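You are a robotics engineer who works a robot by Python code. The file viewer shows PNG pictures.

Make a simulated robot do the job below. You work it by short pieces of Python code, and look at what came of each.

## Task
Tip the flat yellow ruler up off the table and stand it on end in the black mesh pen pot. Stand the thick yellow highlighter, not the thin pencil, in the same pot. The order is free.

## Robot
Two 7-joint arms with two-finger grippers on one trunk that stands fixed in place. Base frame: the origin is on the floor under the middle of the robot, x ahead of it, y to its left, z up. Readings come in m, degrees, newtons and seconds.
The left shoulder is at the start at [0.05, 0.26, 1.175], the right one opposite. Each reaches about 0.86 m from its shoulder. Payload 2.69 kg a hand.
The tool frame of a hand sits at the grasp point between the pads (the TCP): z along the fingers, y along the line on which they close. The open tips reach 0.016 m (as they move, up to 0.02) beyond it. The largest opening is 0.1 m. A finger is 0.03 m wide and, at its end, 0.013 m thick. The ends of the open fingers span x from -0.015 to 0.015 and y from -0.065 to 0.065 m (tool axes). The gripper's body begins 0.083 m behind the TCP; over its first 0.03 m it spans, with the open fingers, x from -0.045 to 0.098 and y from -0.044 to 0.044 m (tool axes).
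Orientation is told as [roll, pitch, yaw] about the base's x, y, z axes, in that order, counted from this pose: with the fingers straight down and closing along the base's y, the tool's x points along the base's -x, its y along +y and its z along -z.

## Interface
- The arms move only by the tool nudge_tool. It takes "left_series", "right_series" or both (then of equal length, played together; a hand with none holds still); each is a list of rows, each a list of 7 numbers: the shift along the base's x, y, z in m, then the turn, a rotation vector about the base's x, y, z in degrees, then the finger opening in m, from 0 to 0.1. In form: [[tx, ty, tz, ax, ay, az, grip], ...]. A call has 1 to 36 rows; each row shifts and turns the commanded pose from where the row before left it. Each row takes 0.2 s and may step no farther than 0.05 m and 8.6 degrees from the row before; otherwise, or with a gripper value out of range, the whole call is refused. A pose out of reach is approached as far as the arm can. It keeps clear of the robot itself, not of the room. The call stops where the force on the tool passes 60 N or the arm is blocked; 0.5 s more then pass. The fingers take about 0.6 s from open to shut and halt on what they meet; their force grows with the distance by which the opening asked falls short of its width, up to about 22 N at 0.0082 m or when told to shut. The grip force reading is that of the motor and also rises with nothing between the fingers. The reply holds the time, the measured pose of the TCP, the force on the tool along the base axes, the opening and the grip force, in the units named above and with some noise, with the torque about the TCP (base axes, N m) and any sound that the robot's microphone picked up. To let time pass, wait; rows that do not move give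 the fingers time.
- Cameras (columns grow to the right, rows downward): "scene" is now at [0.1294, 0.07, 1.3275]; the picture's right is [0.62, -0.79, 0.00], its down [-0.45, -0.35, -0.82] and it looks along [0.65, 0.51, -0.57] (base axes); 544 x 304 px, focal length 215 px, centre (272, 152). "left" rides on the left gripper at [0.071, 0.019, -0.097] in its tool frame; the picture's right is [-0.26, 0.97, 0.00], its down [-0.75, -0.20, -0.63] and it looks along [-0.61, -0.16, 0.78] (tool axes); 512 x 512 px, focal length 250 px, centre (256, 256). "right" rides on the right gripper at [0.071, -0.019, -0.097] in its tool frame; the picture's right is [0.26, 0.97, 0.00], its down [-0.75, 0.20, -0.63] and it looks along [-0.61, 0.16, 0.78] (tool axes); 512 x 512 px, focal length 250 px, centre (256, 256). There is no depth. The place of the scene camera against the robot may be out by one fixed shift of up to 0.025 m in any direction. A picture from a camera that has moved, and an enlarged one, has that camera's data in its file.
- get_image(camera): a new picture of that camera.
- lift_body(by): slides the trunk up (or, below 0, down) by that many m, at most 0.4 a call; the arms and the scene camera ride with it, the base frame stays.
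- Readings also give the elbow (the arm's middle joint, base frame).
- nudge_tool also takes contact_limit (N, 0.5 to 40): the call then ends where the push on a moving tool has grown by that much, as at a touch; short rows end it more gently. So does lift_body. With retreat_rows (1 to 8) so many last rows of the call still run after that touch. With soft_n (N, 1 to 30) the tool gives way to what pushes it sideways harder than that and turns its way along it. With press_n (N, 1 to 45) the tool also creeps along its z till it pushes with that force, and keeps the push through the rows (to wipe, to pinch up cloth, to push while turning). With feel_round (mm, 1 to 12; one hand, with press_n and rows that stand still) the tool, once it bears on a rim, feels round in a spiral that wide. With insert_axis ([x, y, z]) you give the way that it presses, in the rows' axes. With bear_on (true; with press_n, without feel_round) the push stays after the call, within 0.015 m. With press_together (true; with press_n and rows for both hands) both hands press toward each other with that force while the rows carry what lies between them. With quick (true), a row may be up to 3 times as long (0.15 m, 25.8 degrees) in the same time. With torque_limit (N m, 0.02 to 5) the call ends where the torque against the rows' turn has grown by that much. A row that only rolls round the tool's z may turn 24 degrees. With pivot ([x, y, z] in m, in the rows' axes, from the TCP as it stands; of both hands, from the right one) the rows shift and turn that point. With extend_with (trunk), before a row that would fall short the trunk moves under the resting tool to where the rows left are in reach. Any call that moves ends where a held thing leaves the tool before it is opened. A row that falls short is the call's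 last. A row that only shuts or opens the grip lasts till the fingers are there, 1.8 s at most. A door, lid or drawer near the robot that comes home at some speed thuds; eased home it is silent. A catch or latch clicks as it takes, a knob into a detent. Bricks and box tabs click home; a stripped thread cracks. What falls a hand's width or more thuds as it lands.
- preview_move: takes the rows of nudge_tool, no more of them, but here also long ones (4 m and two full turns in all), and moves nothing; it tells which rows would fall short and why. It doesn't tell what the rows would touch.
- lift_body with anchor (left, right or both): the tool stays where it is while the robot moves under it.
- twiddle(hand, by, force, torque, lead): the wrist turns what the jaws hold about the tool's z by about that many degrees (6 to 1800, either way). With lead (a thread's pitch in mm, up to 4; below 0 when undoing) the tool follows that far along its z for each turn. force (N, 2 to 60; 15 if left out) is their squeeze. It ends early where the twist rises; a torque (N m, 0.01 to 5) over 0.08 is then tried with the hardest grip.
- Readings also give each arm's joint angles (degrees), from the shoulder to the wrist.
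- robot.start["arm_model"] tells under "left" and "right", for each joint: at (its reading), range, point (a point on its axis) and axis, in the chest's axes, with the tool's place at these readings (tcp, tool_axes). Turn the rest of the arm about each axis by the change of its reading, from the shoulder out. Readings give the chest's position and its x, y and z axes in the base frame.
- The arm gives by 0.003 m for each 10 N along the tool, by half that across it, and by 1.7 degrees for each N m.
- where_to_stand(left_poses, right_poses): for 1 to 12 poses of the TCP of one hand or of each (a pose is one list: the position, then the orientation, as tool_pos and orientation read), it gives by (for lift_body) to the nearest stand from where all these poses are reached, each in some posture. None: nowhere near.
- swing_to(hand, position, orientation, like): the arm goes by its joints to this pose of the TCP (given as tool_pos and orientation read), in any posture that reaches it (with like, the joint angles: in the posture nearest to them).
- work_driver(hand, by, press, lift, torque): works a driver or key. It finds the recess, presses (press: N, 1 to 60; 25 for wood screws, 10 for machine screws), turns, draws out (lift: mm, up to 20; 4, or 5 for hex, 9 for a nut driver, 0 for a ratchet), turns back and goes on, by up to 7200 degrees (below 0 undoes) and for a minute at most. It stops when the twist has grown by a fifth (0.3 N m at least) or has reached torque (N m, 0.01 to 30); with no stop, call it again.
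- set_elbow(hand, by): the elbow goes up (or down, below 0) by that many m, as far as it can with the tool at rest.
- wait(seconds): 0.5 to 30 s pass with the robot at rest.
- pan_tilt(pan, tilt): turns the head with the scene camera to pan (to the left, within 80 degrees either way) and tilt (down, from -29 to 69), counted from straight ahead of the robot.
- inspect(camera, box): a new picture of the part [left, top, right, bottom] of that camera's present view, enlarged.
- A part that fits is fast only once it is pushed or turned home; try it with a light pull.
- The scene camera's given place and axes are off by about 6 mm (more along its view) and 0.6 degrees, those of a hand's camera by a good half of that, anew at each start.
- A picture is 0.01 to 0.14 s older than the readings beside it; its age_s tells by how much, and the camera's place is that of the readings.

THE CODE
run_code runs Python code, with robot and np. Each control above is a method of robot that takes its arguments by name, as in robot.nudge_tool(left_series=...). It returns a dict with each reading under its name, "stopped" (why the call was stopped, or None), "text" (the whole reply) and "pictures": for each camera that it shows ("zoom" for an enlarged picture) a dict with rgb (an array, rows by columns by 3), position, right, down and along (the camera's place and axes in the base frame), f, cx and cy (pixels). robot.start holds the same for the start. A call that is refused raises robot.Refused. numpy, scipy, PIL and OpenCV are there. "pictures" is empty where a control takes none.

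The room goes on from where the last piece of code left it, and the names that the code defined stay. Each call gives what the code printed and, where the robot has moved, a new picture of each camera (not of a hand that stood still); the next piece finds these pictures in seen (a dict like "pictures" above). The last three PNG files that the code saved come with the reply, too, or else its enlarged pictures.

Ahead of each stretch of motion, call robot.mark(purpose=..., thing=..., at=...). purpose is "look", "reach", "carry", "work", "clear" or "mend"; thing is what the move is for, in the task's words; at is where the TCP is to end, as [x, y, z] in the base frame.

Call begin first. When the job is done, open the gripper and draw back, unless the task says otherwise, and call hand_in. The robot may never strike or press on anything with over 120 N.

Request:
begin()

```text
The code runs in /workdir/runs/start0.
time_s: 0.0
left_tool_pos: [0.374, 0.4092, 1.1101]
left_orientation: [0.0, 0.0, 0.1]
left_wrist_force: [0.8, 0.7, 0.1]
left_wrist_torque: [-0.04, 0.01, -0.02]
left_width: 0.1
left_grasp_force: 0.1
left_joint angles: [-6.9, 117.5, 16.4, 114.9, 118.2, -85.8, 29.6]
left_elbow: [0.0886, 0.5483, 1.3293]
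right_tool_pos: [0.3698, 0.0726, 1.0964]
right_orientation: [0.0, 0.0, 0.0]
right_wrist_force: [0.4, -0.4, 0.0]
right_wrist_torque: [0.0, -0.02, -0.03]
right_width: 0.1003
right_grasp_force: 0.0
right_joint angles: [100.5, 0.3, -78.8, 92.6, -78.8, 100.6, -85.7]
right_elbow: [0.3743, -0.2434, 1.2382]
trunk travel left (down, up): [-0.233, 0.09]
chest position: [-0.0, -0.0001, 1.1748]
chest axes: [[1.0, 0.0004, 0.0], [-0.0004, 1.0, 0.0], [0.0, 0.0, 1.0]]
head pan, tilt: [38.0, 34.8]
at 0 s; pictures: scene, right, left
```

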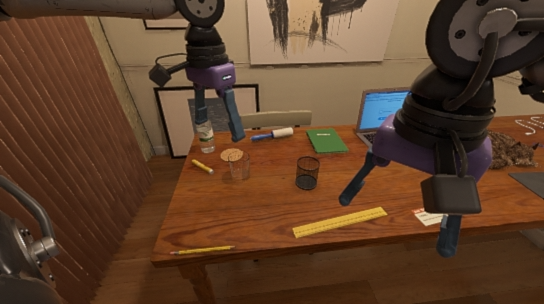

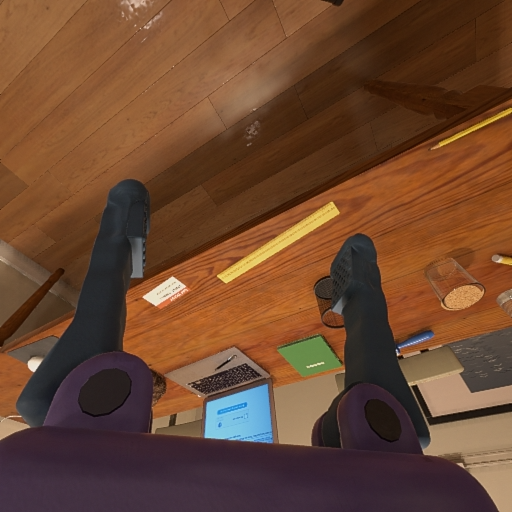

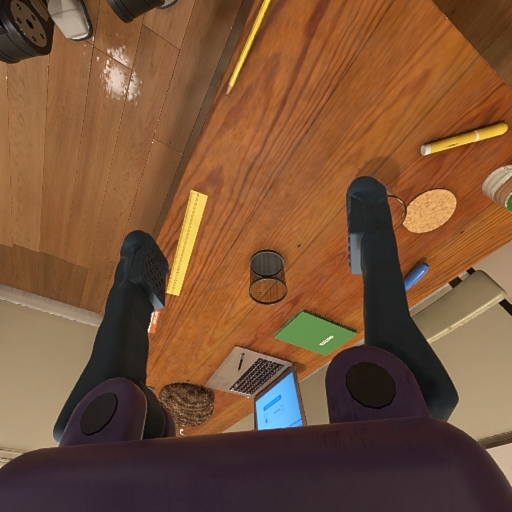

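```python
import numpy as np, json
from PIL import Image
S=robot.start
print(S.keys())
for k,p in S['pictures'].items():
    print(k,{a:(np.round(b,4).tolist() if a!='rgb' else b.shape) for a,b in p.items()})
print(S['arm_model'])
def save(p,name,scale=1):
    im=Image.fromarray(p['rgb'].astype(np.uint8))
    if scale!=1: im=im.resize((int(im.width*scale),int(im.height*scale)),Image.LANCZOS)
    im.save(name)
z1=robot.inspect(camera='scene',box=[270,140,410,250])
z2=robot.inspect(camera='scene',box=[170,110,290,200])
print(z1.keys(), z1['text'])
print({a:(np.round(b,4).tolist() if a!='rgb' else b.shape) for a,b in z1['pictures']['zoom'].items()})
```

```text
dict_keys(['stopped', 'text', 'time_s', 'left_tool_pos', 'left_orientation', 'left_wrist_force', 'left_wrist_torque', 'left_width', 'left_grasp_force', 'left_joint angles', 'left_elbow', 'right_tool_pos', 'right_orientation', 'right_wrist_force', 'right_wrist_torque', 'right_width', 'right_grasp_force', 'right_joint angles', 'right_elbow', 'trunk travel left (down, up)', 'chest position', 'chest axes', 'head pan, tilt', 'pictures', 'arm_model'])
scene {'position': [0.1294, 0.07, 1.3275], 'right': [0.6162, -0.7876, 0.0], 'down': [-0.4494, -0.3516, -0.8212], 'along': [0.6468, 0.506, -0.5706], 'f': 215.1, 'cx': 272.0, 'cy': 152.0, 'age_s': 0.023, 'rgb': (304, 544, 3)}
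right {'position': [0.2971, 0.0551, 1.1938], 'right': [-0.2598, 0.9657, -0.0002], 'down': [0.75, 0.2019, 0.6299], 'along': [0.6083, 0.1635, -0.7767], 'f': 249.6, 'cx': 256.0, 'cy': 256.0, 'age_s': 0.027, 'rgb': (512, 512, 3)}
left {'position': [0.3028, 0.4251, 1.2077], 'right': [0.2567, 0.9665, -0.0001], 'down': [0.7502, -0.1992, 0.6305], 'along': [0.6093, -0.1619, -0.7762], 'f': 249.6, 'cx': 256.0, 'cy': 256.0, 'age_s': 0.028, 'rgb': (512, 512, 3)}
{'left': {'at': [-6.94, 117.52, 16.37, 114.86, 118.21, -85.78, 29.57], 'range': [[-66.0, 170.0], [-23.0, 147.0], [-147.0, 147.0], [2.0, 144.0], [-164.0, 164.0], [-115.0, 115.0], [-172.0, 172.0]], 'point': [[0.05, 0.1914, 0.0], [0.05, 0.26, 0.0], [0.0555, 0.3478, 0.0454], [0.0881, 0.55, 0.154], [0.1862, 0.5148, 0.156], [0.3751, 0.4079, 0.1401], [0.3752, 0.4079, 0.0851]], 'axis': [[0.0, -1.0, 0.0], [0.9927, 0.0, -0.1208], [-0.0558, -0.8868, -0.4587], [0.177, 0.4434, -0.8787], [-0.8681, 0.491, 0.073], [-0.4924, -0.8704, -0.0003], [-0.0007, 0.0, 1.0]], 'slides': [False, False, False, False, False, False, False], 'tcp': [0.3753, 0.4079, -0.0649], 'tool_axes': [[-1.0, -0.0014, -0.0007], [-0.0014, 1.0, 0.0], [0.0007, 0.0, -1.0]]}, 'right': {'at': [100.46, 0.32, -78.77, 92.61, -78.84, 100.59, -85.66], 'range': [[-66.0, 170.0], [-23.0, 147.0], [-147.0, 147.0], [2.0, 144.0], [-164.0, 164.0], [-115.0, 115.0], [-172.0, 172.0]], 'point': [[0.05, -0.1914, 0.0], [0.05, -0.26, 0.0], [0.1474, -0.2606, 0.018], [0.3739, -0.2422, 0.0637], [0.3859, -0.1411, 0.0864], [0.3696, 0.0722, 0.1264], [0.3696, 0.0722, 0.0714]], 'axis': [[0.0, -1.0, 0.0], [0.1815, 0.0, -0.9834], [0.9834, -0.0056, 0.1815], [-0.1791, -0.1947, 0.9644], [-0.0748, 0.9801, 0.184], [-0.9971, -0.0761, 0.0001], [-0.0001, 0.0002, -1.0]], 'slides': [False, False, False, False, False,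 False, False], 'tcp': [0.3696, 0.0722, -0.0786], 'tool_axes': [[-1.0, -0.0004, 0.0001], [-0.0004, 1.0, 0.0002], [-0.0001, 0.0002, -1.0]]}}
dict_keys(['stopped', 'text', '2.76 times; it has an f, cx and cy of its own', 'pictures']) 2.76 times; it has an f, cx and cy of its own
{'position': [0.1294, 0.07, 1.3275], 'right': [0.6162, -0.7876, 0.0], 'down': [-0.4494, -0.3516, -0.8212], 'along': [0.6468, 0.506, -0.5706], 'f': 594.4, 'cx': 84.1, 'cy': 33.2, 'age_s': 0.023, 'rgb': (304, 544, 3)}
at 0 s; pictures: 002_zoom.png, 003_zoom.png
```

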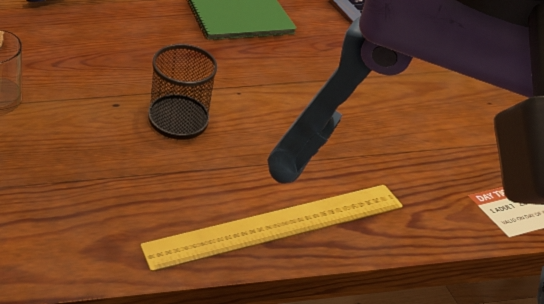

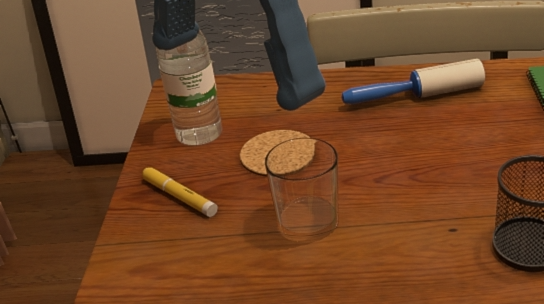

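```python
Z={}
def zoom(name,cam,box,scale=1):
    r=robot.inspect(camera=cam,box=box)
    p=r['pictures']['zoom']; Z[name]=p
    save(p,name+'.png',scale)
    print(name,p['rgb'].shape,p['f'],p['cx'],p['cy'])
    return p
Z['s_rul']=z1['pictures']['zoom']; Z['s_hl']=z2['pictures']['zoom']
zoom('l_rul','left',[140,170,310,340],2)
zoom('r_rul','right',[205,180,365,340],2)
zoom('l_hl','left',[362,90,512,240],2)
```

```text
l_rul (512, 512, 3) 751.7 349.4 259.0
r_rul (512, 512, 3) 798.7 163.2 243.2
l_hl (512, 512, 3) 851.9 -361.8 566.6
at 0 s; pictures: l_rul.png, r_rul.png, l_hl.png
```

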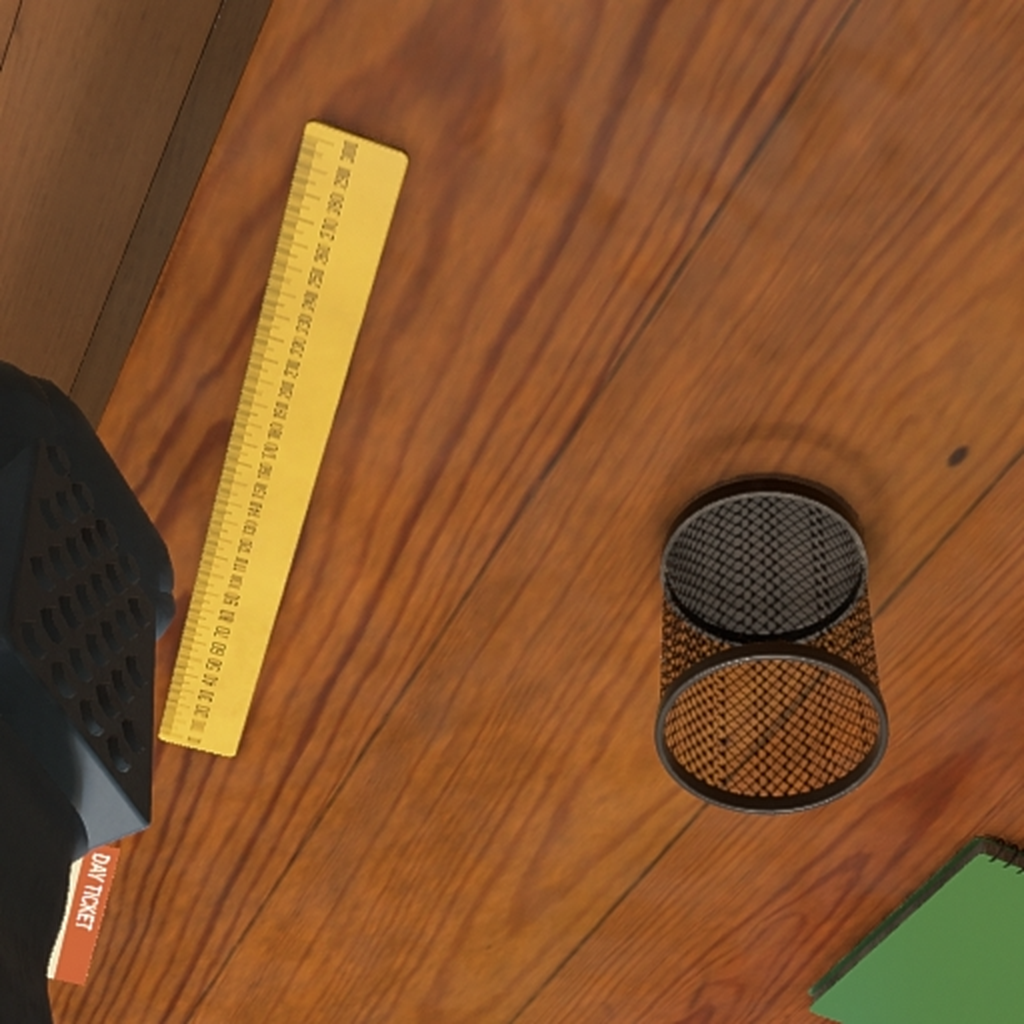

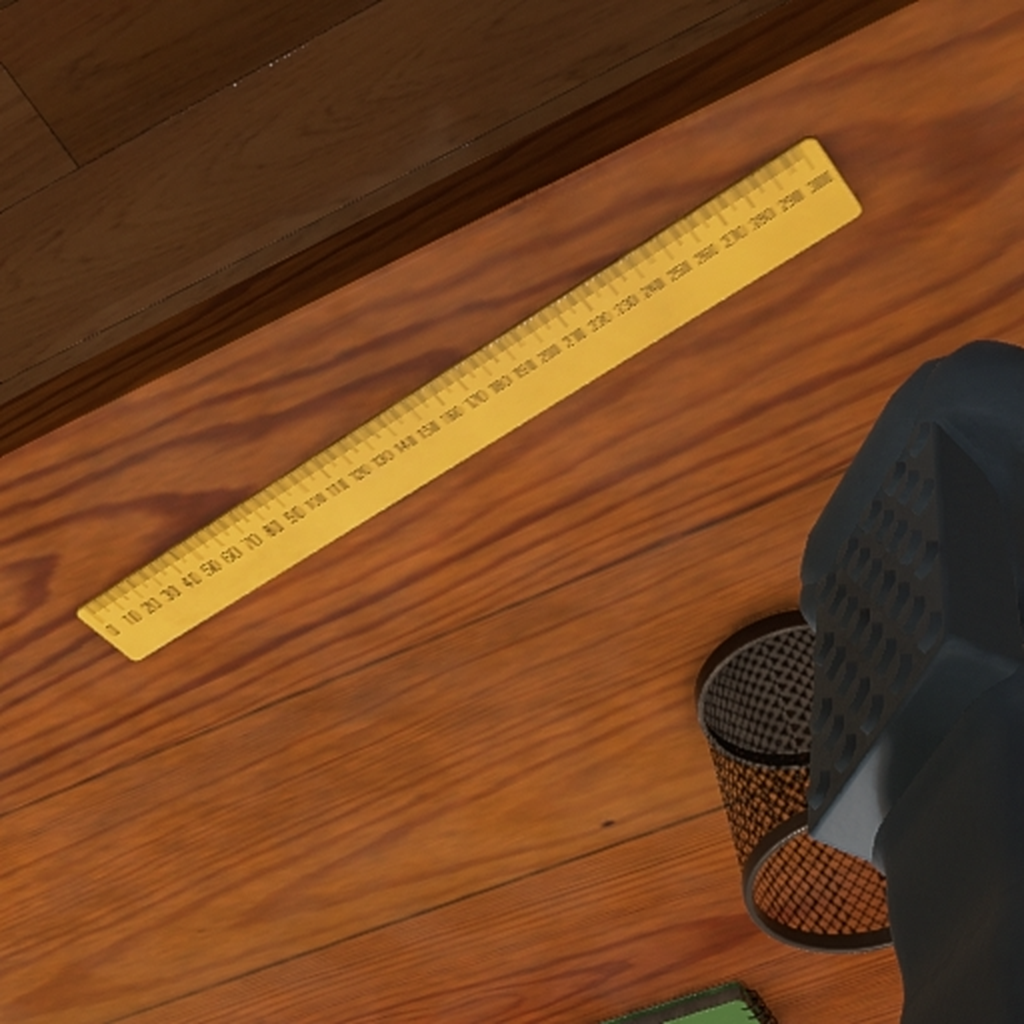

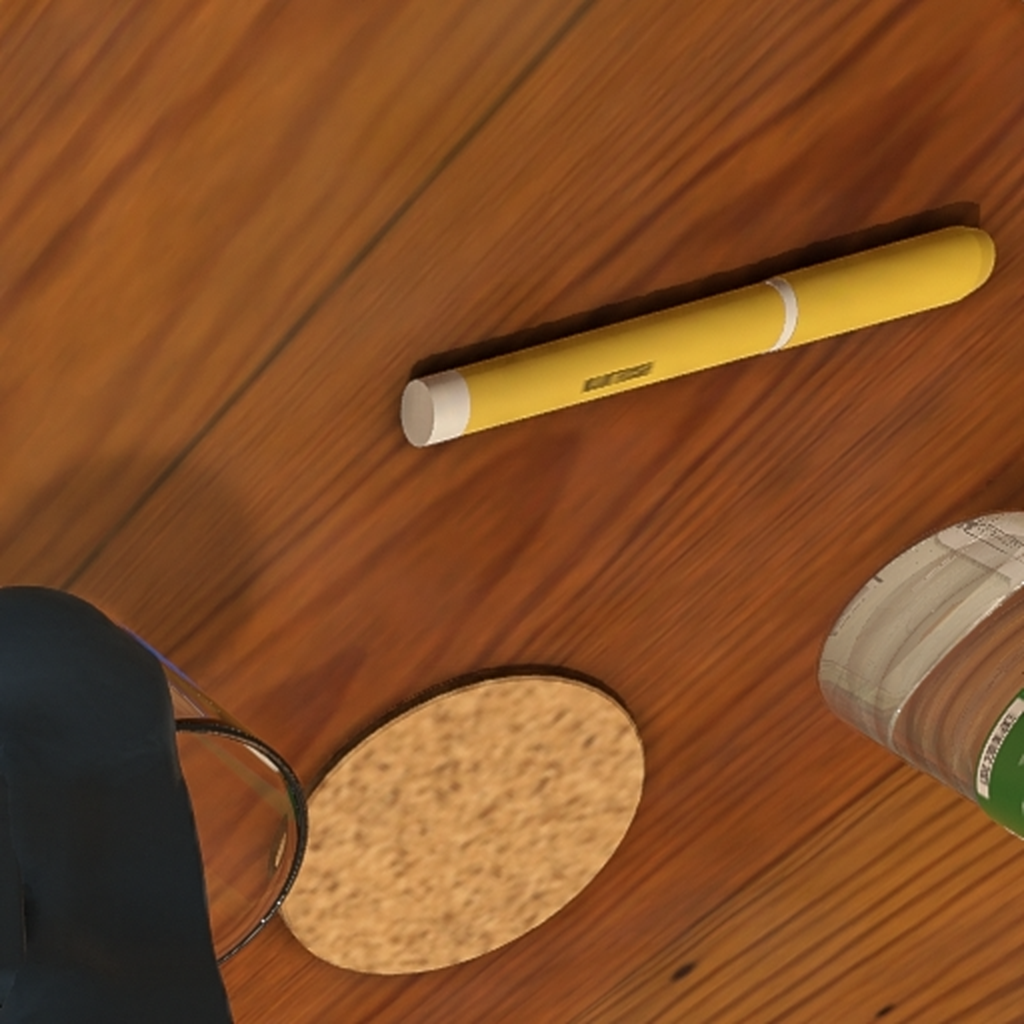

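```python
def ray(p,u,v,s=1):
    u=u/s; v=v/s
    d=np.array(p['along'])+np.array(p['right'])*(u-p['cx'])/p['f']+np.array(p['down'])*(v-p['cy'])/p['f']
    return np.array(p['position']),d/np.linalg.norm(d)
def tri(rs):
    A=np.zeros((3,3));b=np.zeros(3)
    for o,d in rs:
        M=np.eye(3)-np.outer(d,d);A+=M;b+=M@o
    x=np.linalg.solve(A,b)
    return x,[round(float(np.linalg.norm(np.cross(x-o,d))),4) for o,d in rs]
def onz(r,z):
    o,d=r; return o+d*(z-o[2])/d[2]
def proj(p,X,s=1):
    d=np.array(X)-np.array(p['position'])
    w=d@np.array(p['along'])
    return np.stack([(p['cx']+p['f']*(d@np.array(p['right']))/w)*s,(p['cy']+p['f']*(d@np.array(p['down']))/w)*s],-1)
np.set_printoptions(precision=4,suppress=True)
pts={'near300':((308,119),(812,135),(150,271)),'far300':((411,153),(864,212),(140,244)),'near0':((158,739),(75,612),(404,206)),'far0':((236,758),(134,663),(384,184))}
for k,(l,r,s) in pts.items():
    rl=ray(Z['l_rul'],*l,2);rr=ray(Z['r_rul'],*r,2);rs=ray(Z['s_rul'],*s)
    print(k,tri([rl,rr]),tri([rl,rr,rs]))
print('pot top',tri([ray(Z['l_rul'],771,730,2),ray(Z['s_rul'],184,64)]))
print('pot bot',tri([ray(Z['l_rul'],764,560,2),ray(Z['s_rul'],179,116)]))
print('hl white',tri([ray(Z['l_hl'],417,413,2),ray(Z['s_hl'],212,210)]))
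print('hl cap',tri([ray(Z['l_hl'],985,258,2),ray(Z['s_hl'],146,172)]))
print('coaster',tri([ray(Z['l_hl'],462,825,2),ray(Z['s_hl'],277,152),ray(S['pictures']['right'],463,297)]))
```

```text
near300 (array([0.4693, 0.2523, 0.7559]), [0.0019, 0.0019]) (array([0.4705, 0.2506, 0.7537]), [0.0024, 0.0029, 0.0032])
far300 (array([0.489 , 0.2795, 0.7556]), [0.0021, 0.0021]) (array([0.4905, 0.2777, 0.754 ]), [0.0032, 0.0027, 0.0038])
near0 (array([0.7159, 0.0715, 0.7608]), [0.0021, 0.0021]) (array([0.7243, 0.0643, 0.7545]), [0.0043, 0.0074, 0.0092])
far0 (array([0.7375, 0.0978, 0.7594]), [0.0024, 0.0024]) (array([0.7452, 0.0918, 0.7541]), [0.0045, 0.0065, 0.0083])
pot top (array([0.6938, 0.3481, 0.8451]), [0.005, 0.005])
pot bot (array([0.6961, 0.348 , 0.7511]), [0.0056, 0.0056])
hl white (array([0.4973, 0.6609, 0.7748]), [0.0019, 0.0019])
hl cap (array([0.4908, 0.7777, 0.7807]), [0.0013, 0.0013])
coaster (array([0.6318, 0.6982, 0.7621]), [0.0024, 0.0053, 0.0032])
at 0 s; pictures: none, as the robot has not moved
```

```python
zoom('r_gl','right',[402,225,512,335],2)
zoom('s_grip','scene',[130,40,290,150],2)
zoom('s_gl','scene',[180,135,270,186],2)
```

```text
r_gl (512, 512, 3) 1161.7 -679.6 144.3
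s_grip (304, 544, 3) 594.4 443.3 309.5
s_gl (304, 544, 3) 1282.1 552.2 101.3
at 0 s; pictures: r_gl.png, s_grip.png, s_gl.png
```

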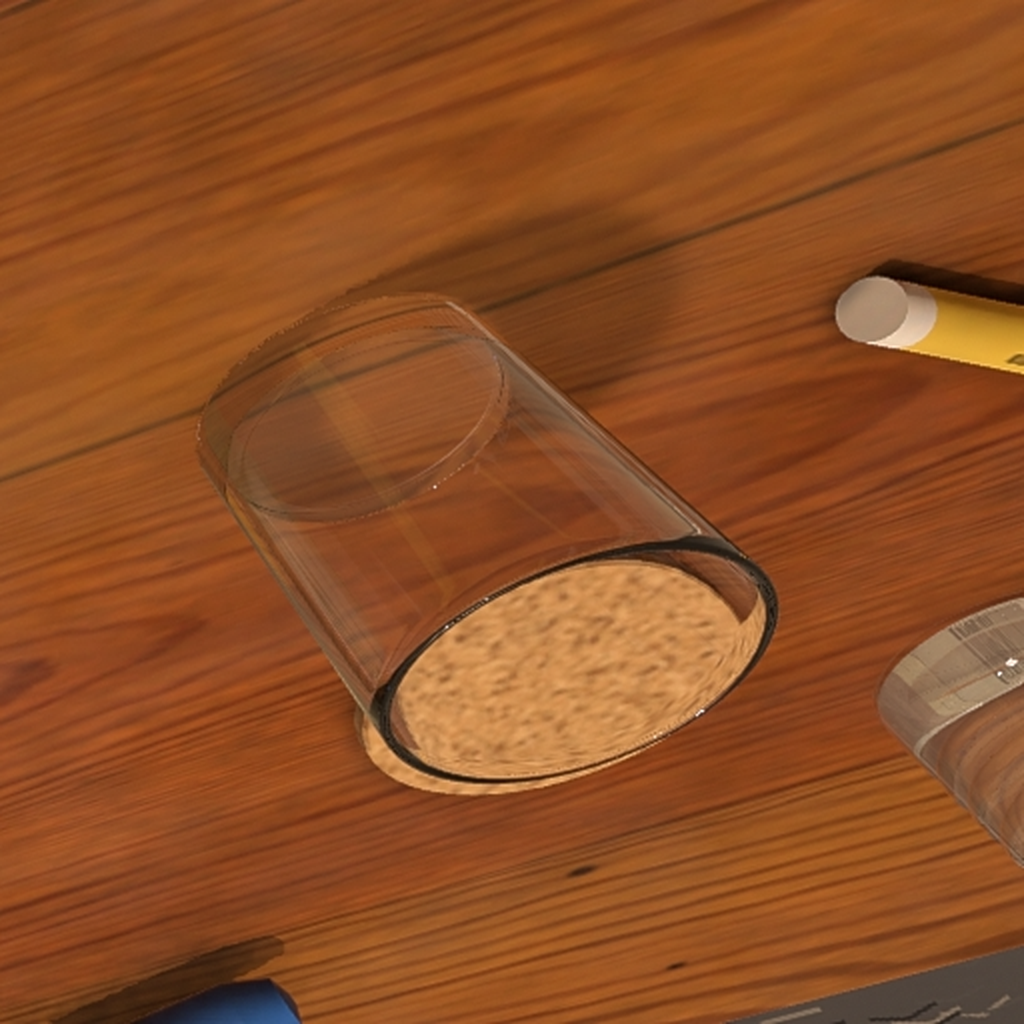

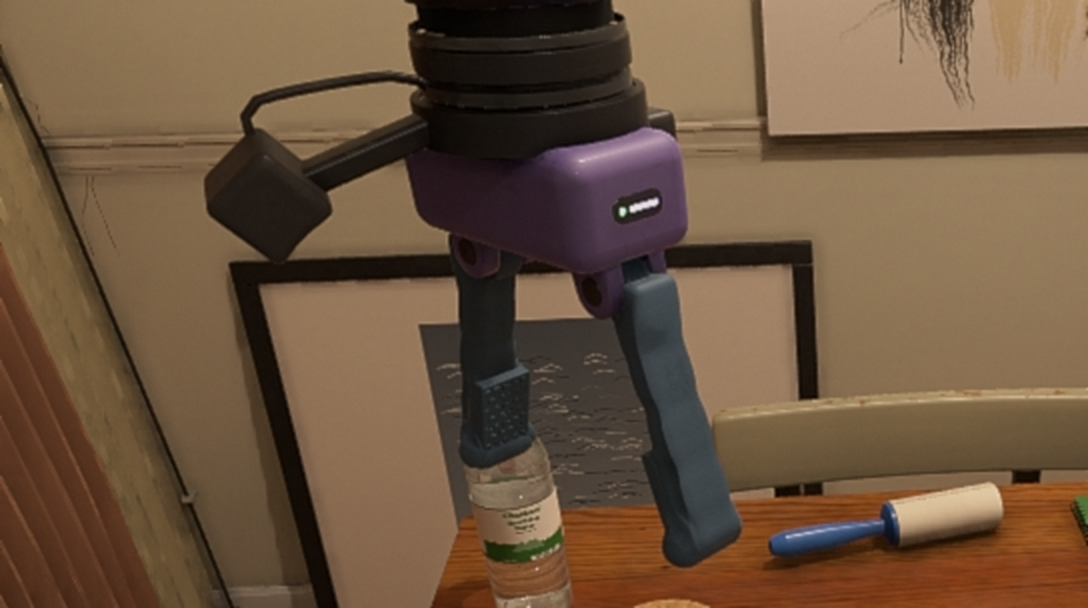

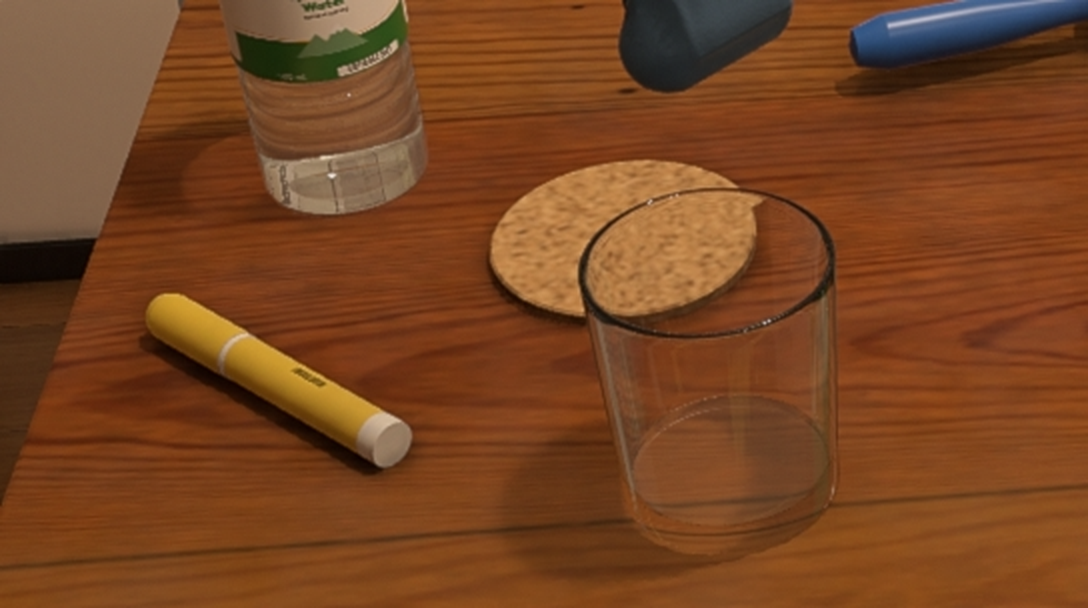

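```python
zoom('l_f1','left',[90,215,200,325],2)
zoom('l_f2','left',[315,170,425,280],2)
zoom('s_rf','scene',[320,130,500,265],2)
```

```text
l_f1 (512, 512, 3) 1161.7 772.7 190.8
l_f2 (512, 512, 3) 1161.7 -274.6 400.3
s_rf (304, 544, 3) 484.4 -38.8 49.5
at 0 s; pictures: l_f1.png, l_f2.png, s_rf.png
```

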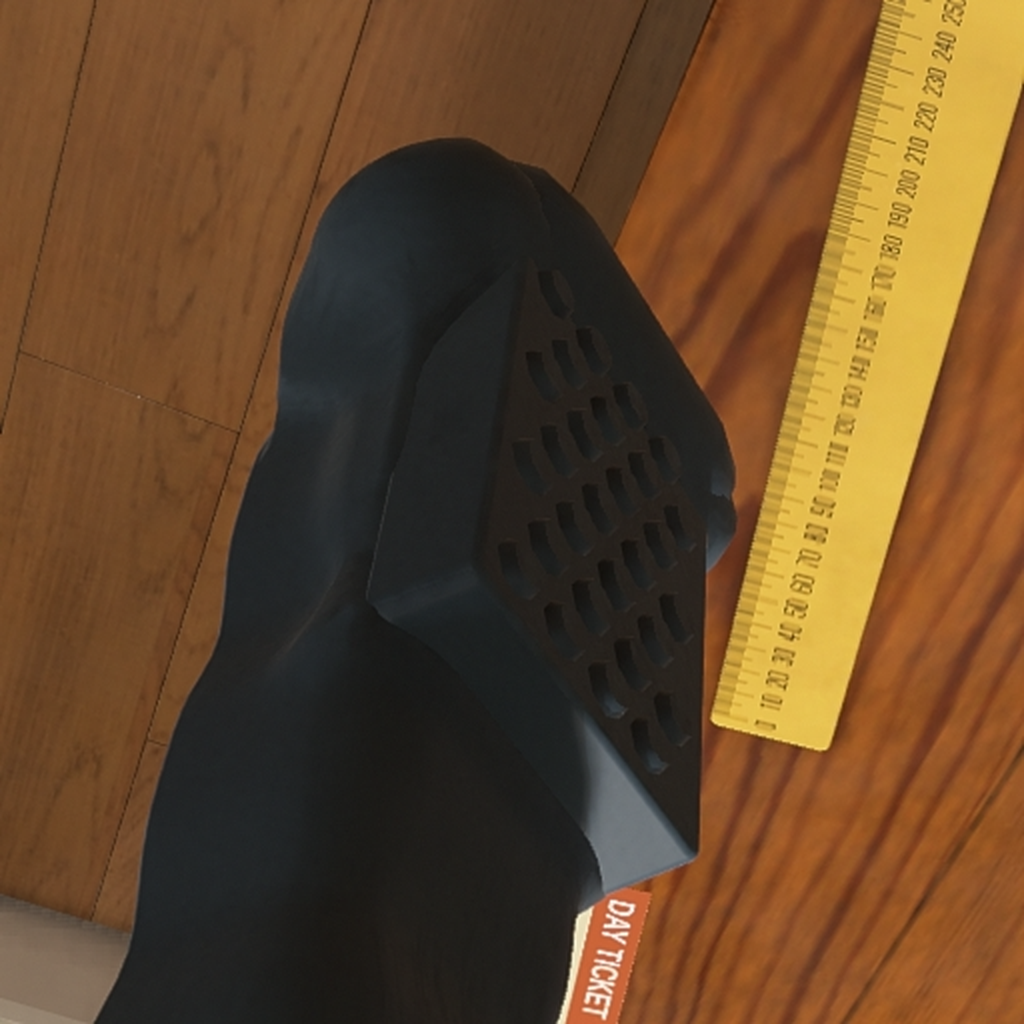

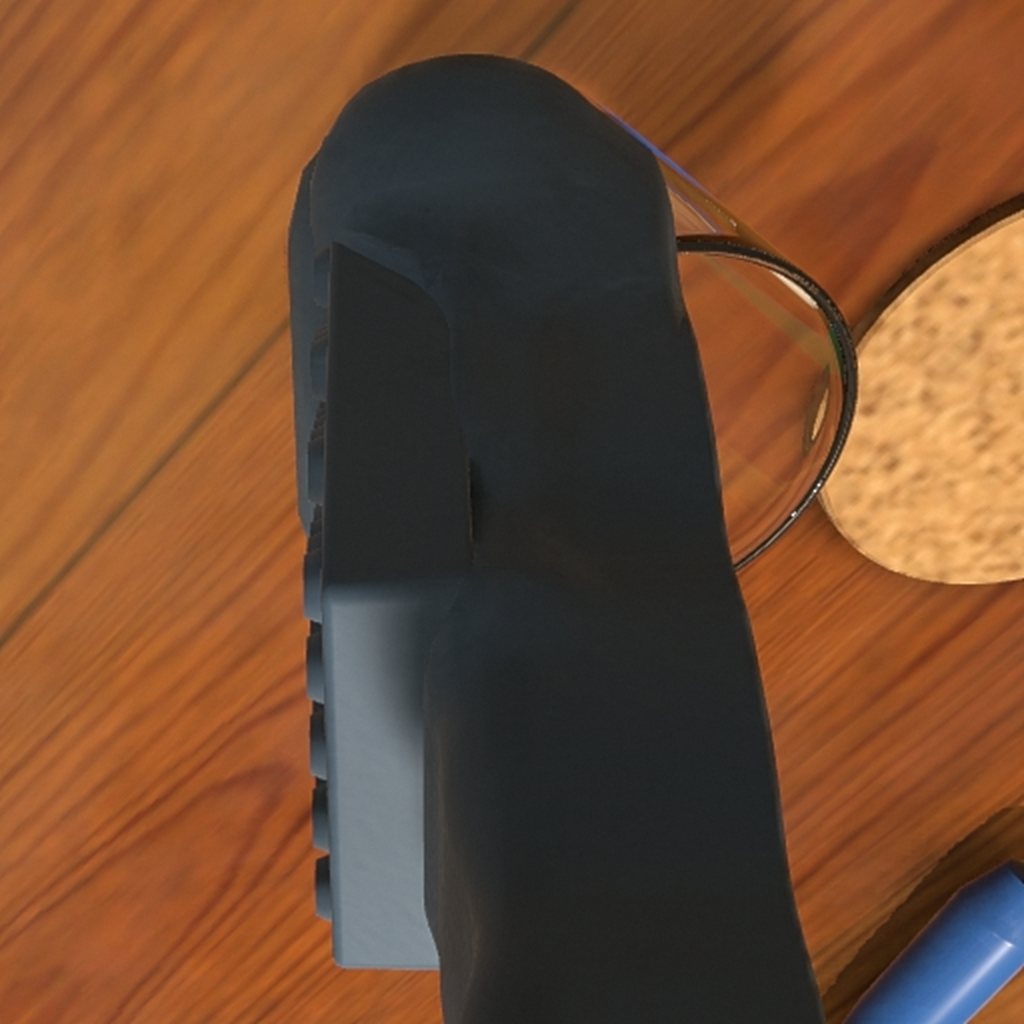

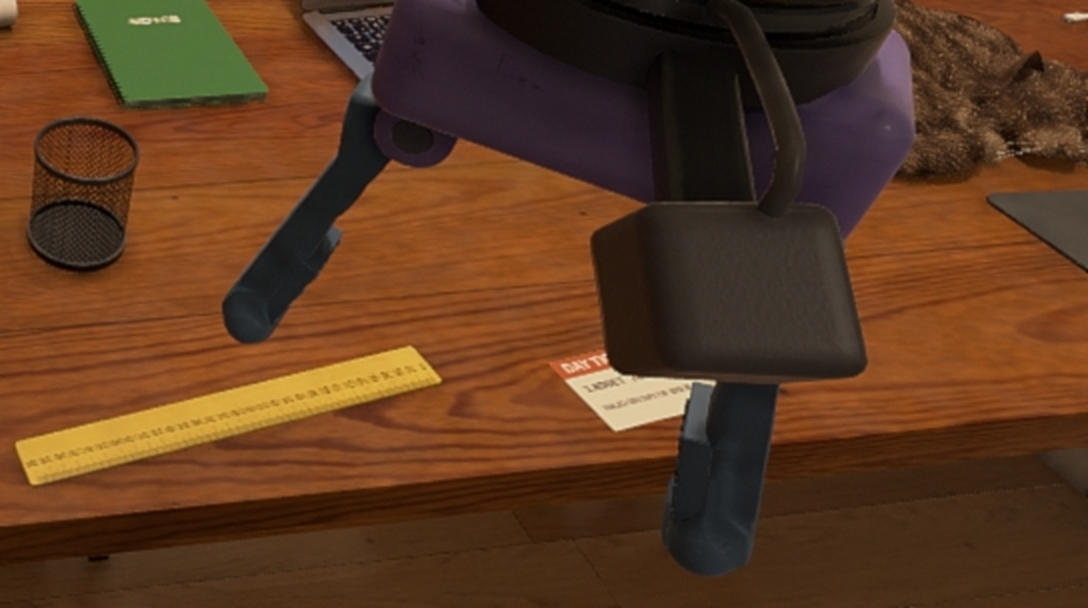

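```python
p=zoom('s_r300','scene',[275,205,365,256],3)
p=zoom('l_r300','left',[155,170,240,255],3)
p=zoom('r_r300','right',[275,180,360,265],3)
for n,b in (('s_r300',(90,100,250,210)),('l_r300',(180,100,340,210)),('r_r300',(250,110,410,220))):
    Image.fromarray(Z[n]['rgb']).crop(b).resize((1120,770),Image.BICUBIC).save(n+'.png')
print('glass top',tri([ray(Z['r_gl'],573,659,2),ray(Z['s_gl'],706,262,2)]), onz(ray(Z['r_gl'],350,398,2),0.755),onz(ray(Z['s_gl'],728,490,2),0.755))
print('hl white',tri([ray(Z['l_hl'],417,413,2),ray(Z['r_gl'],871,310,2)]))
print('knot',tri([ray(Z['l_hl'],683,970,2),ray(Z['r_gl'],581,871,2)]),tri([ray(Z['l_hl'],885,1011,2),ray(Z['r_gl'],676,966,2)]))
```

```text
s_r300 (304, 544, 3) 1282.1 -14.1 -315.9
l_r300 (512, 512, 3) 1503.3 608.4 518.0
r_r300 (512, 512, 3) 1503.3 -114.4 457.8
glass top (array([0.5617, 0.5678, 0.8503]), [0.004, 0.004]) [0.5628 0.5739 0.755 ] [0.5665 0.573  0.755 ]
hl white (array([0.5026, 0.6697, 0.7598]), [0.0004, 0.0004])
knot (array([0.7088, 0.7801, 0.7541]), [0.0002, 0.0002]) (array([0.7415, 0.8462, 0.755 ]), [0.0007, 0.0007])
at 0 s; pictures: s_r300.png, l_r300.png, r_r300.png
```

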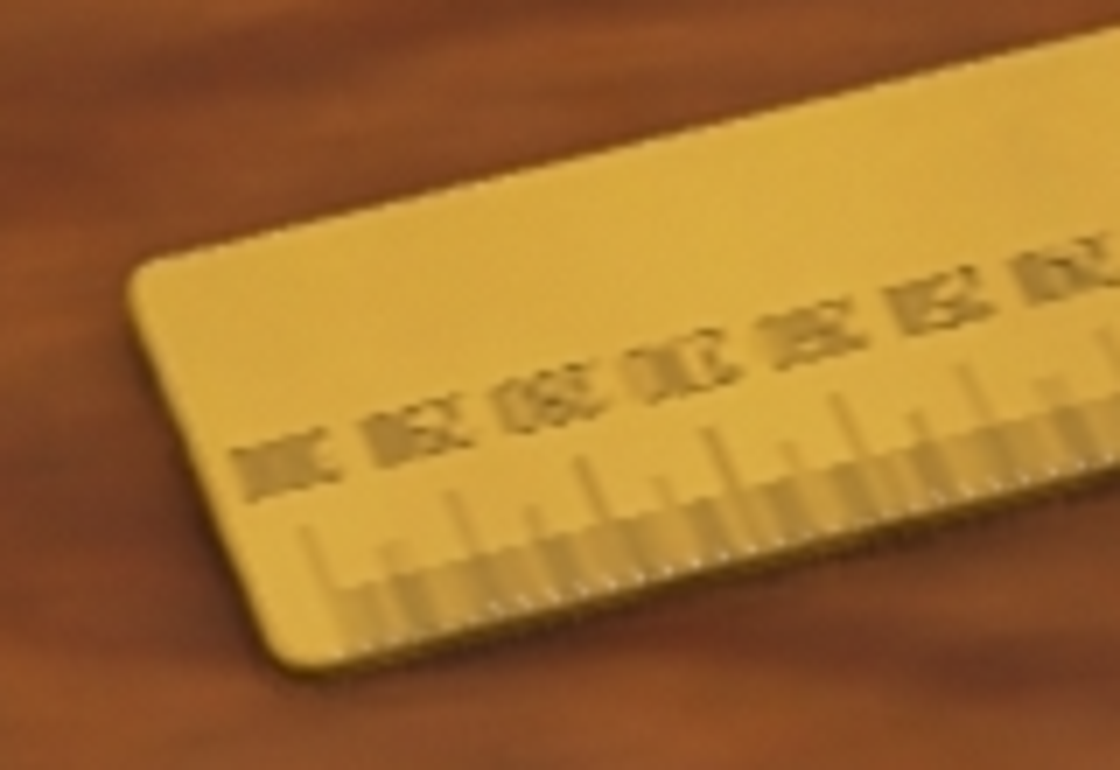

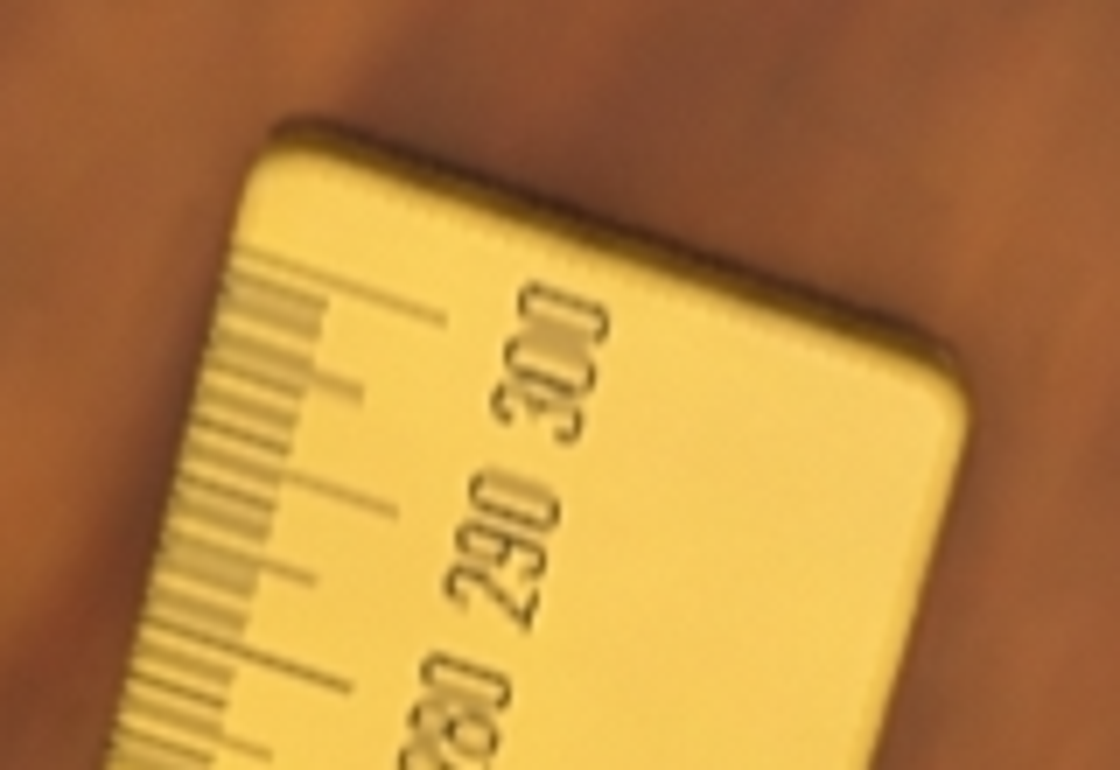

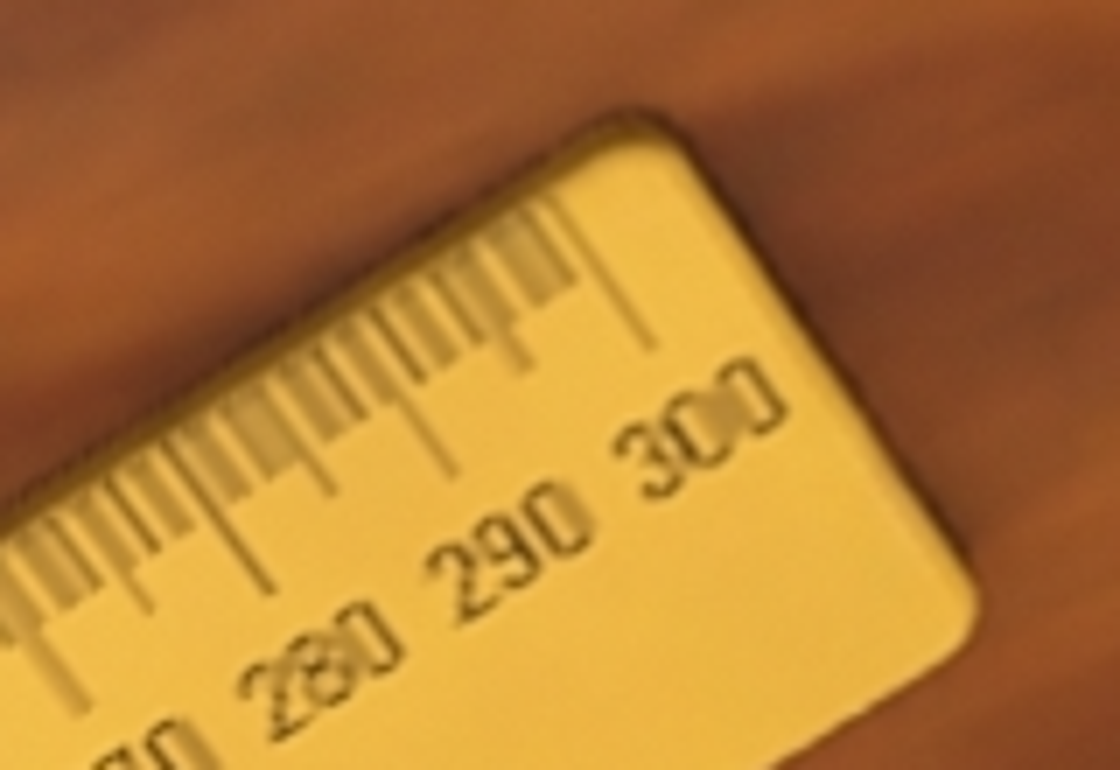

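```python
from scipy.spatial.transform import Rotation as Rot, Slerp
from scipy.optimize import least_squares
R0=np.diag([-1.,1,-1])
def ori2R(o): return Rot.from_euler('xyz',o,degrees=True).as_matrix()@R0
def R2ori(R): return Rot.from_matrix(R@R0.T).as_euler('xyz',degrees=True)
AM=S['arm_model']['left']
def fk(q,chest=1.1748):
    R=np.eye(3);t=np.zeros(3);P=[]
    for i in range(7):
        p=np.array(AM['point'][i]);a=np.array(AM['axis'][i]);a=a/np.linalg.norm(a)
        P.append(R@p+t+[0,0,chest])
        Ri=Rot.from_rotvec(a*np.radians(q[i]-AM['at'][i])).as_matrix()
        t=t+R@(p-Ri@p);R=R@Ri
    return R@np.array(AM['tcp'])+t+[0,0,chest],R@np.array(AM['tool_axes']).T,np.array(P)
print(fk(AM['at']))
hw=onz(ray(Z['l_hl'],417,413,2),0.7635);hc=onz(ray(Z['l_hl'],980,259,2),0.7635)
print(hw,hc,np.linalg.norm(hc-hw),np.degrees(np.arctan2(*(hc-hw)[[1,0]])))
a=ray(Z['l_hl'],600,328,2)[1];b=ray(Z['l_hl'],618,393,2)[1];print('dia',np.linalg.norm(a-b)*np.linalg.norm(hw*.65+hc*.35-Z['l_hl']['position']))
print(onz(ray(Z['s_gl'],394,443,2),0.7635),onz(ray(Z['s_gl'],160,308,2),0.7635))
# table edge
for uv in ((270,2),(105,415)): print(onz(ray(Z['l_rul'],*uv,2),0.755))
for uv in ((918,1),(1,456)): print(onz(ray(Z['r_rul'],*uv,2),0.755))
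print('bottle',onz(ray(Z['s_gl'],345,170,2),0.755))
r=robot.preview_move(left_series=[[0.127,0.25,-0.2,0,0,-88,0.04],[0,0.03,-0.135,20,0,0,0.04]])
print(r)
```

```text
(array([0.3753, 0.4079, 1.1099]), array([[-1.    , -0.0014,  0.0007],
       [-0.0014,  1.    ,  0.    ],
       [-0.0007,  0.    , -1.    ]]), array([[0.05  , 0.1914, 1.1748],
       [0.05  , 0.26  , 1.1748],
       [0.0555, 0.3478, 1.2202],
       [0.0881, 0.55  , 1.3288],
       [0.1862, 0.5148, 1.3308],
       [0.3751, 0.4079, 1.3149],
       [0.3752, 0.4079, 1.2599]]))
[0.5005 0.6676 0.7635] [0.4971 0.7913 0.7635] 0.12373415124380875 91.56348882605013
dia 0.0163076021181554
[0.5073 0.672  0.7635] [0.504  0.7994 0.7635]
[0.4299 0.2567 0.755 ]
[0.555  0.1323 0.755 ]
[0.4259 0.2635 0.755 ]
[0.6571 0.0345 0.755 ]
bottle [0.6098 0.8301 0.755 ]
{'stopped': None, 'text': 'left hand would fall short: row 2 (row 2: joint 1 at its end (1 is at the shoulder); short by 0.113 m and 16.0 degrees; another posture of the arm reaches the last pose; with extend_with the robot looks for a place from which the rows are in reach)', 'left hand would fall short': 'row 2 (row 2: joint 1 at its end (1 is at the shoulder); short by 0.113 m and 16.0 degrees; another posture of the arm reaches the last pose; with extend_with the robot looks for a place from which the rows are in reach)', 'pictures': {}}
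at 0 s; pictures: scene
```

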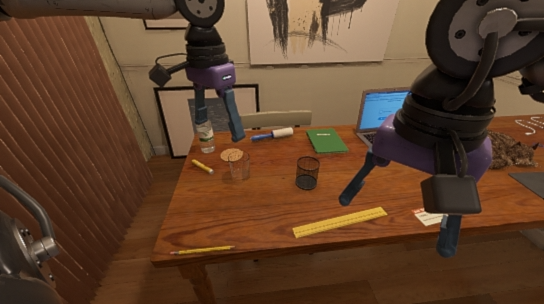

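```python
LIM=np.array(AM['range'],float)
def ik(pos,R,q0,chest=1.1748,w=0.0003):
    q0=np.clip(np.array(q0,float),LIM[:,0]+1.1,LIM[:,1]-1.1)
    def f(q,w,qq):
        p,Rr,_=fk(q,chest)
        return np.r_[p-pos,0.2*Rot.from_matrix(Rr@R.T).as_rotvec(),w*np.radians(q-qq)]
    s=least_squares(f,q0,bounds=(LIM[:,0]+1,LIM[:,1]-1),args=(0.01,q0))
    s=least_squares(f,s.x,bounds=(LIM[:,0]+1,LIM[:,1]-1),args=(0.002,s.x.copy()))
    return s.x,np.linalg.norm(s.fun[:6])
def Rz(a): return Rot.from_euler('z',a,degrees=True).as_matrix()
def Ry(a): return Rot.from_euler('y',a,degrees=True).as_matrix()
def Rx(a): return Rot.from_euler('x',a,degrees=True).as_matrix()
def T(yaw,fwd): # fwd>0: fingers lean toward the yaw direction (camera goes underneath)
    return Rz(yaw)@Ry(-fwd)@R0
def show(name,pos,R,q0,chest=1.1748):
    q,e=ik(np.array(pos),R,q0,chest);P=fk(q,chest)[2]
    print(name,np.round(q),round(e,4),'elbow',P[3],'wrist',P[5]);return q
for q0 in ([40,50,-30,40,118,-60,-100],[50,40,30,40,0,-60,0],[50,40,30,40,-100,60,0],[50,40,30,40,150,-60,0],[50,40,0,40,0,60,0]):
    print(q0)
    q=show(' hl -88',[0.5,0.69,0.775],T(-88.4,-15),q0)
    q=show(' hl +92',[0.5,0.69,0.775],T(91.6,0),q0)
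    q=show(' pot',[0.69,0.348,0.88],T(0,75),q0)
    q=show(' pot -30',[0.69,0.348,0.88],T(-30,75),q0)
    q=show(' rul',[0.625,0.16,0.775],T(-36,0),q0)
    q=show(' rulpot',[0.69,0.348,0.94],T(-20,90),q0)
```

```text
[40, 50, -30, 40, 118, -60, -100]
 hl -88 [  54.   56.  -61.   42.   63.  -70. -102.] 0.0 elbow [0.2158 0.5239 1.0646] wrist [0.5014 0.6369 0.973 ]
 hl +92 [ 65.  44. -65.   7.  81. -73.  51.] 0.0007 elbow [0.2786 0.4774 1.0761] wrist [0.4992 0.6892 0.9802]
 pot [  37.   45.  -52.   84.  163.   29. -101.] 0.0 elbow [0.2071 0.4839 0.9892] wrist [0.492  0.3479 0.9331]
 pot -30 [ 34.  44. -36.  69. 118. -23. -70.] 0.0 elbow [0.2029 0.4786 0.9797] wrist [0.5185 0.447  0.9331]
 rul [ 63.  11. -68.  45.  60. -82.  -5.] 0.0 elbow [0.3451 0.307  1.0335] wrist [0.6249 0.16   0.98  ]
 rulpot [ 26.  39. -24.  78. 127. -10. -83.] 0.0 elbow [0.1799 0.4622 0.9479] wrist [0.4973 0.4181 0.94  ]
[50, 40, 30, 40, 0, -60, 0]
 hl -88 [  40.   40.   -0.   42.   17.  -82. -116.] 0.0 elbow [0.2263 0.4738 0.9947] wrist [0.5014 0.6369 0.973 ]
 hl +92 [ 62.  40.  28.   8.  -9. -76.  47.] 0.0007 elbow [0.2778 0.4773 1.0742] wrist [0.4992 0.6892 0.9802]
 pot [ 20.  13.  -0.  84.  16. -28.  -3.] 0.0 elbow [0.1762 0.3362 0.879 ] wrist [0.492 0.348 0.933]
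 pot -30 [ 31.   5.  28.  69.  57. -63. -72.] 0.0 elbow [0.2363 0.2976 0.9044] wrist [0.5185 0.447  0.9331]
 rul [ 49.  -9.  -4.  45.  -3. -95. -27.] 0.0 elbow [0.3083 0.2093 0.9748] wrist [0.6249 0.16   0.98  ]
 rulpot [ 28.  -1.  29.  78.  66. -50. -74.] 0.0 elbow [0.219  0.2669 0.8908] wrist [0.4973 0.4181 0.94  ]
[50, 40, 30, 40, -100, 60, 0]
 hl -88 [  40.   42.   -4.   42. -160.   82.   65.] 0.0 elbow [0.2236 0.4794 0.9987] wrist [0.5015 0.637  0.973 ]
 hl +92 [  62.   43.  -23.    8. -138.   75. -129.] 0.0008 elbow [0.2763 0.4789 1.074 ] wrist [0.4992 0.6893 0.9802]
 pot [ 22.  27. -18.  84.   3. -26.  30.] 0.0 elbow [0.1779 0.4068 0.9076] wrist [0.492 0.348 0.933]
 pot -30 [  34.    1.   36.   69. -129.   67.  105.] 0.0 elbow [0.249  0.275  0.9112] wrist [0.5185 0.4471 0.933 ]
 rul [  51.   -1.  -23.   45. -163.   93.  161.] 0.0 elbow [0.3165 0.2469 0.9797] wrist [0.6251 0.16   0.98  ]
 rulpot [  34.   -9.   43.   78. -124.   60.  100.] 0.0 elbow [0.2451 0.2226 0.9106] wrist [0.4974 0.4182 0.94  ]
[50, 40, 30, 40, 150, -60, 0]
 hl -88 [ 54.  20.  62.  42. 133.  76.  40.] 0.0 elbow [0.3014 0.3883 1.0028] wrist [0.5015 0.637  0.973 ]
 hl +92 [ 63.  44. -45.   8.  63. -74.  51.] 0.0007 elbow [0.2769 0.4788 1.0753] wrist [0.4992 0.6892 0.9802]
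 pot [ 21.   1.  14.  84.  22. -32. -26.] 0.0 elbow [0.1861 0.2726 0.8738] wrist [0.492 0.348 0.933]
 pot -30 [ 28.  32. -13.  69.  93. -35. -62.] 0.0 elbow [0.1983 0.4312 0.934 ] wrist [0.5185 0.447  0.9331]
 rul [ 62.  11. -64.  45.  57. -84.  -6.] 0.0 elbow [0.3424 0.3039 1.027 ] wrist [0.6249 0.16   0.98  ]
 rulpot [ 22.  26.  -5.  78.  94. -23. -66.] 0.0 elbow [0.1788 0.404  0.9066] wrist [0.4973 0.4181 0.94  ]
[50, 40, 0, 40, 0, 60, 0]
 hl -88 [  54.   56.  -63.   42. -115.   70.   79.] 0.0 elbow [0.2165 0.5245 1.0671] wrist [0.5015 0.637  0.973 ]
 hl +92 [ 62.  41.  10.   7.   9. -76.  48.] 0.0007 elbow [0.2783 0.478  1.0768] wrist [0.4992 0.6892 0.9802]
 pot [ 20.  21. -10.  84.   9. -26.  15.] 0.0 elbow [0.1754 0.3772 0.8923] wrist [0.492 0.348 0.933]
 pot -30 [ 54.  53. -76.  69.   7.  15.  63.] 0.0 elbow [0.2281 0.5104 1.0529] wrist [0.5185 0.447  0.933 ]
 rul [ 51.  -1. -24.  45.  18. -93. -19.] 0.0 elbow [0.317  0.2489 0.9802] wrist [0.6249 0.16   0.98  ]
 rulpot [ 32.  47. -40.  78.  23.   7.  32.] 0.0 elbow [0.1884 0.4916 0.9838] wrist [0.4974 0.4181 0.9399]
at 0 s; pictures: none, as the robot has not moved
```

```python
Rh=T(-88.4,-15)
pre=np.array([0.501,0.672,0.875])
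qs=np.array(S['left_joint angles'])
for q0 in ([45,50,-20,50,35,-85,-110],[50,70,-45,60,60,-85,-100],[30,80,-25,60,70,-85,-100]):
    q=show('pre',pre,Rh,q0)
    for s in np.linspace(0,1,9):
        p,R,P=fk(qs+(q-qs)*s)
        print('   ',round(s,2),p,R[:,2],P[3])
```

```text
pre [  42.   53.  -18.   59.   37.  -95. -105.] 0.0 elbow [0.1993 0.521  1.0374] wrist [0.5024 0.6189 1.073 ]
    0.0 [0.3752 0.4077 1.1101] [ 0.0013  0.0001 -1.    ] [0.088  0.5501 1.3287]
    0.12 [0.4044 0.4774 1.1162] [ 0.1413  0.0193 -0.9898] [0.0712 0.5697 1.2885]
    0.25 [0.4214 0.5462 1.1082] [ 0.2307  0.0556 -0.9714] [0.0634 0.5828 1.2446]
    0.38 [0.4308 0.6069 1.0846] [ 0.2699  0.0968 -0.958 ] [0.0654 0.5893 1.1994]
    0.5 [0.4375 0.6539 1.0474] [ 0.265   0.1339 -0.9549] [0.0771 0.5889 1.1554]
    0.62 [0.446  0.6838 1.0013] [ 0.2249  0.1632 -0.9606] [0.0979 0.5816 1.1153]
    0.75 [0.4588 0.6955 0.9529] [ 0.1595  0.1876 -0.9692] [0.1264 0.5676 1.0811]
    0.88 [0.4772 0.6905 0.9088] [ 0.0786  0.2158 -0.9733] [0.1609 0.5473 1.0547]
    1.0 [0.501 0.672 0.875] [-0.0072  0.2587 -0.9659] [0.1993 0.521  1.0374]
pre [ 53.  62. -47.  59.  57. -87. -98.] 0.0 elbow [0.1907 0.5454 1.0853] wrist [0.5024 0.6189 1.073 ]
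    0.0 [0.3752 0.4077 1.1101] [ 0.0013  0.0001 -1.    ] [0.088  0.5501 1.3287]
    0.12 [0.3979 0.4768 1.108 ] [ 0.108  -0.0043 -0.9941] [0.0686 0.5678 1.2939]
    0.25 [0.4104 0.542  1.091 ] [ 0.1739  0.007  -0.9847] [0.0589 0.5805 1.2552]
    0.38 [0.4178 0.597  1.0597] [ 0.2003  0.0254 -0.9794] [0.0594 0.5879 1.2154]
    0.5 [0.4251 0.6377 1.0181] [ 0.1927  0.0472 -0.9801] [0.07   0.5899 1.177 ]
    0.62 [0.4357 0.6631 0.9722] [ 0.1585  0.074  -0.9846] [0.0901 0.5865 1.1428]
    0.75 [0.4517 0.6748 0.929 ] [ 0.1068  0.1125 -0.9879] [0.1183 0.5778 1.115 ]
    0.88 [0.4736 0.6763 0.8948] [ 0.0478  0.1716 -0.984 ] [0.1526 0.564  1.0954]
    1.0 [0.501 0.672 0.875] [-0.0072  0.2587 -0.9659] [0.1907 0.5454 1.0853]
pre [  48.   60.  -37.   59.   50.  -90. -100.] 0.0 elbow [0.192  0.5391 1.0689] wrist [0.5024 0.6189 1.073 ]
    0.0 [0.3752 0.4077 1.1101] [ 0.0013  0.0001 -1.    ] [0.088  0.5501 1.3287]
    0.12 [0.4001 0.4767 1.1106] [ 0.1176  0.004  -0.9931] [0.0698 0.5683 1.2924]
    0.25 [0.4142 0.5428 1.0966] [ 0.1902  0.0239 -0.9815] [0.0608 0.5812 1.2523]
    0.38 [0.4224 0.5995 1.0681] [ 0.2204  0.0502 -0.9741] [0.0617 0.5884 1.2111]
    0.5 [0.4297 0.6424 1.0283] [ 0.2138  0.0772 -0.9738] [0.0725 0.5898 1.1711]
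    0.62 [0.4396 0.6695 0.9827] [ 0.1784  0.1049 -0.9784] [0.0924 0.5854 1.1349]
    0.75 [0.4545 0.6815 0.9378] [ 0.123   0.1387 -0.9827] [0.1202 0.5753 1.1047]
    0.88 [0.475  0.6811 0.9002] [ 0.0576  0.1871 -0.9806] [0.1541 0.5598 1.0822]
    1.0 [0.501 0.672 0.875] [-0.0072  0.2587 -0.9659] [0.192  0.5391 1.0689]
at 0 s; pictures: none, as the robot has not moved
```

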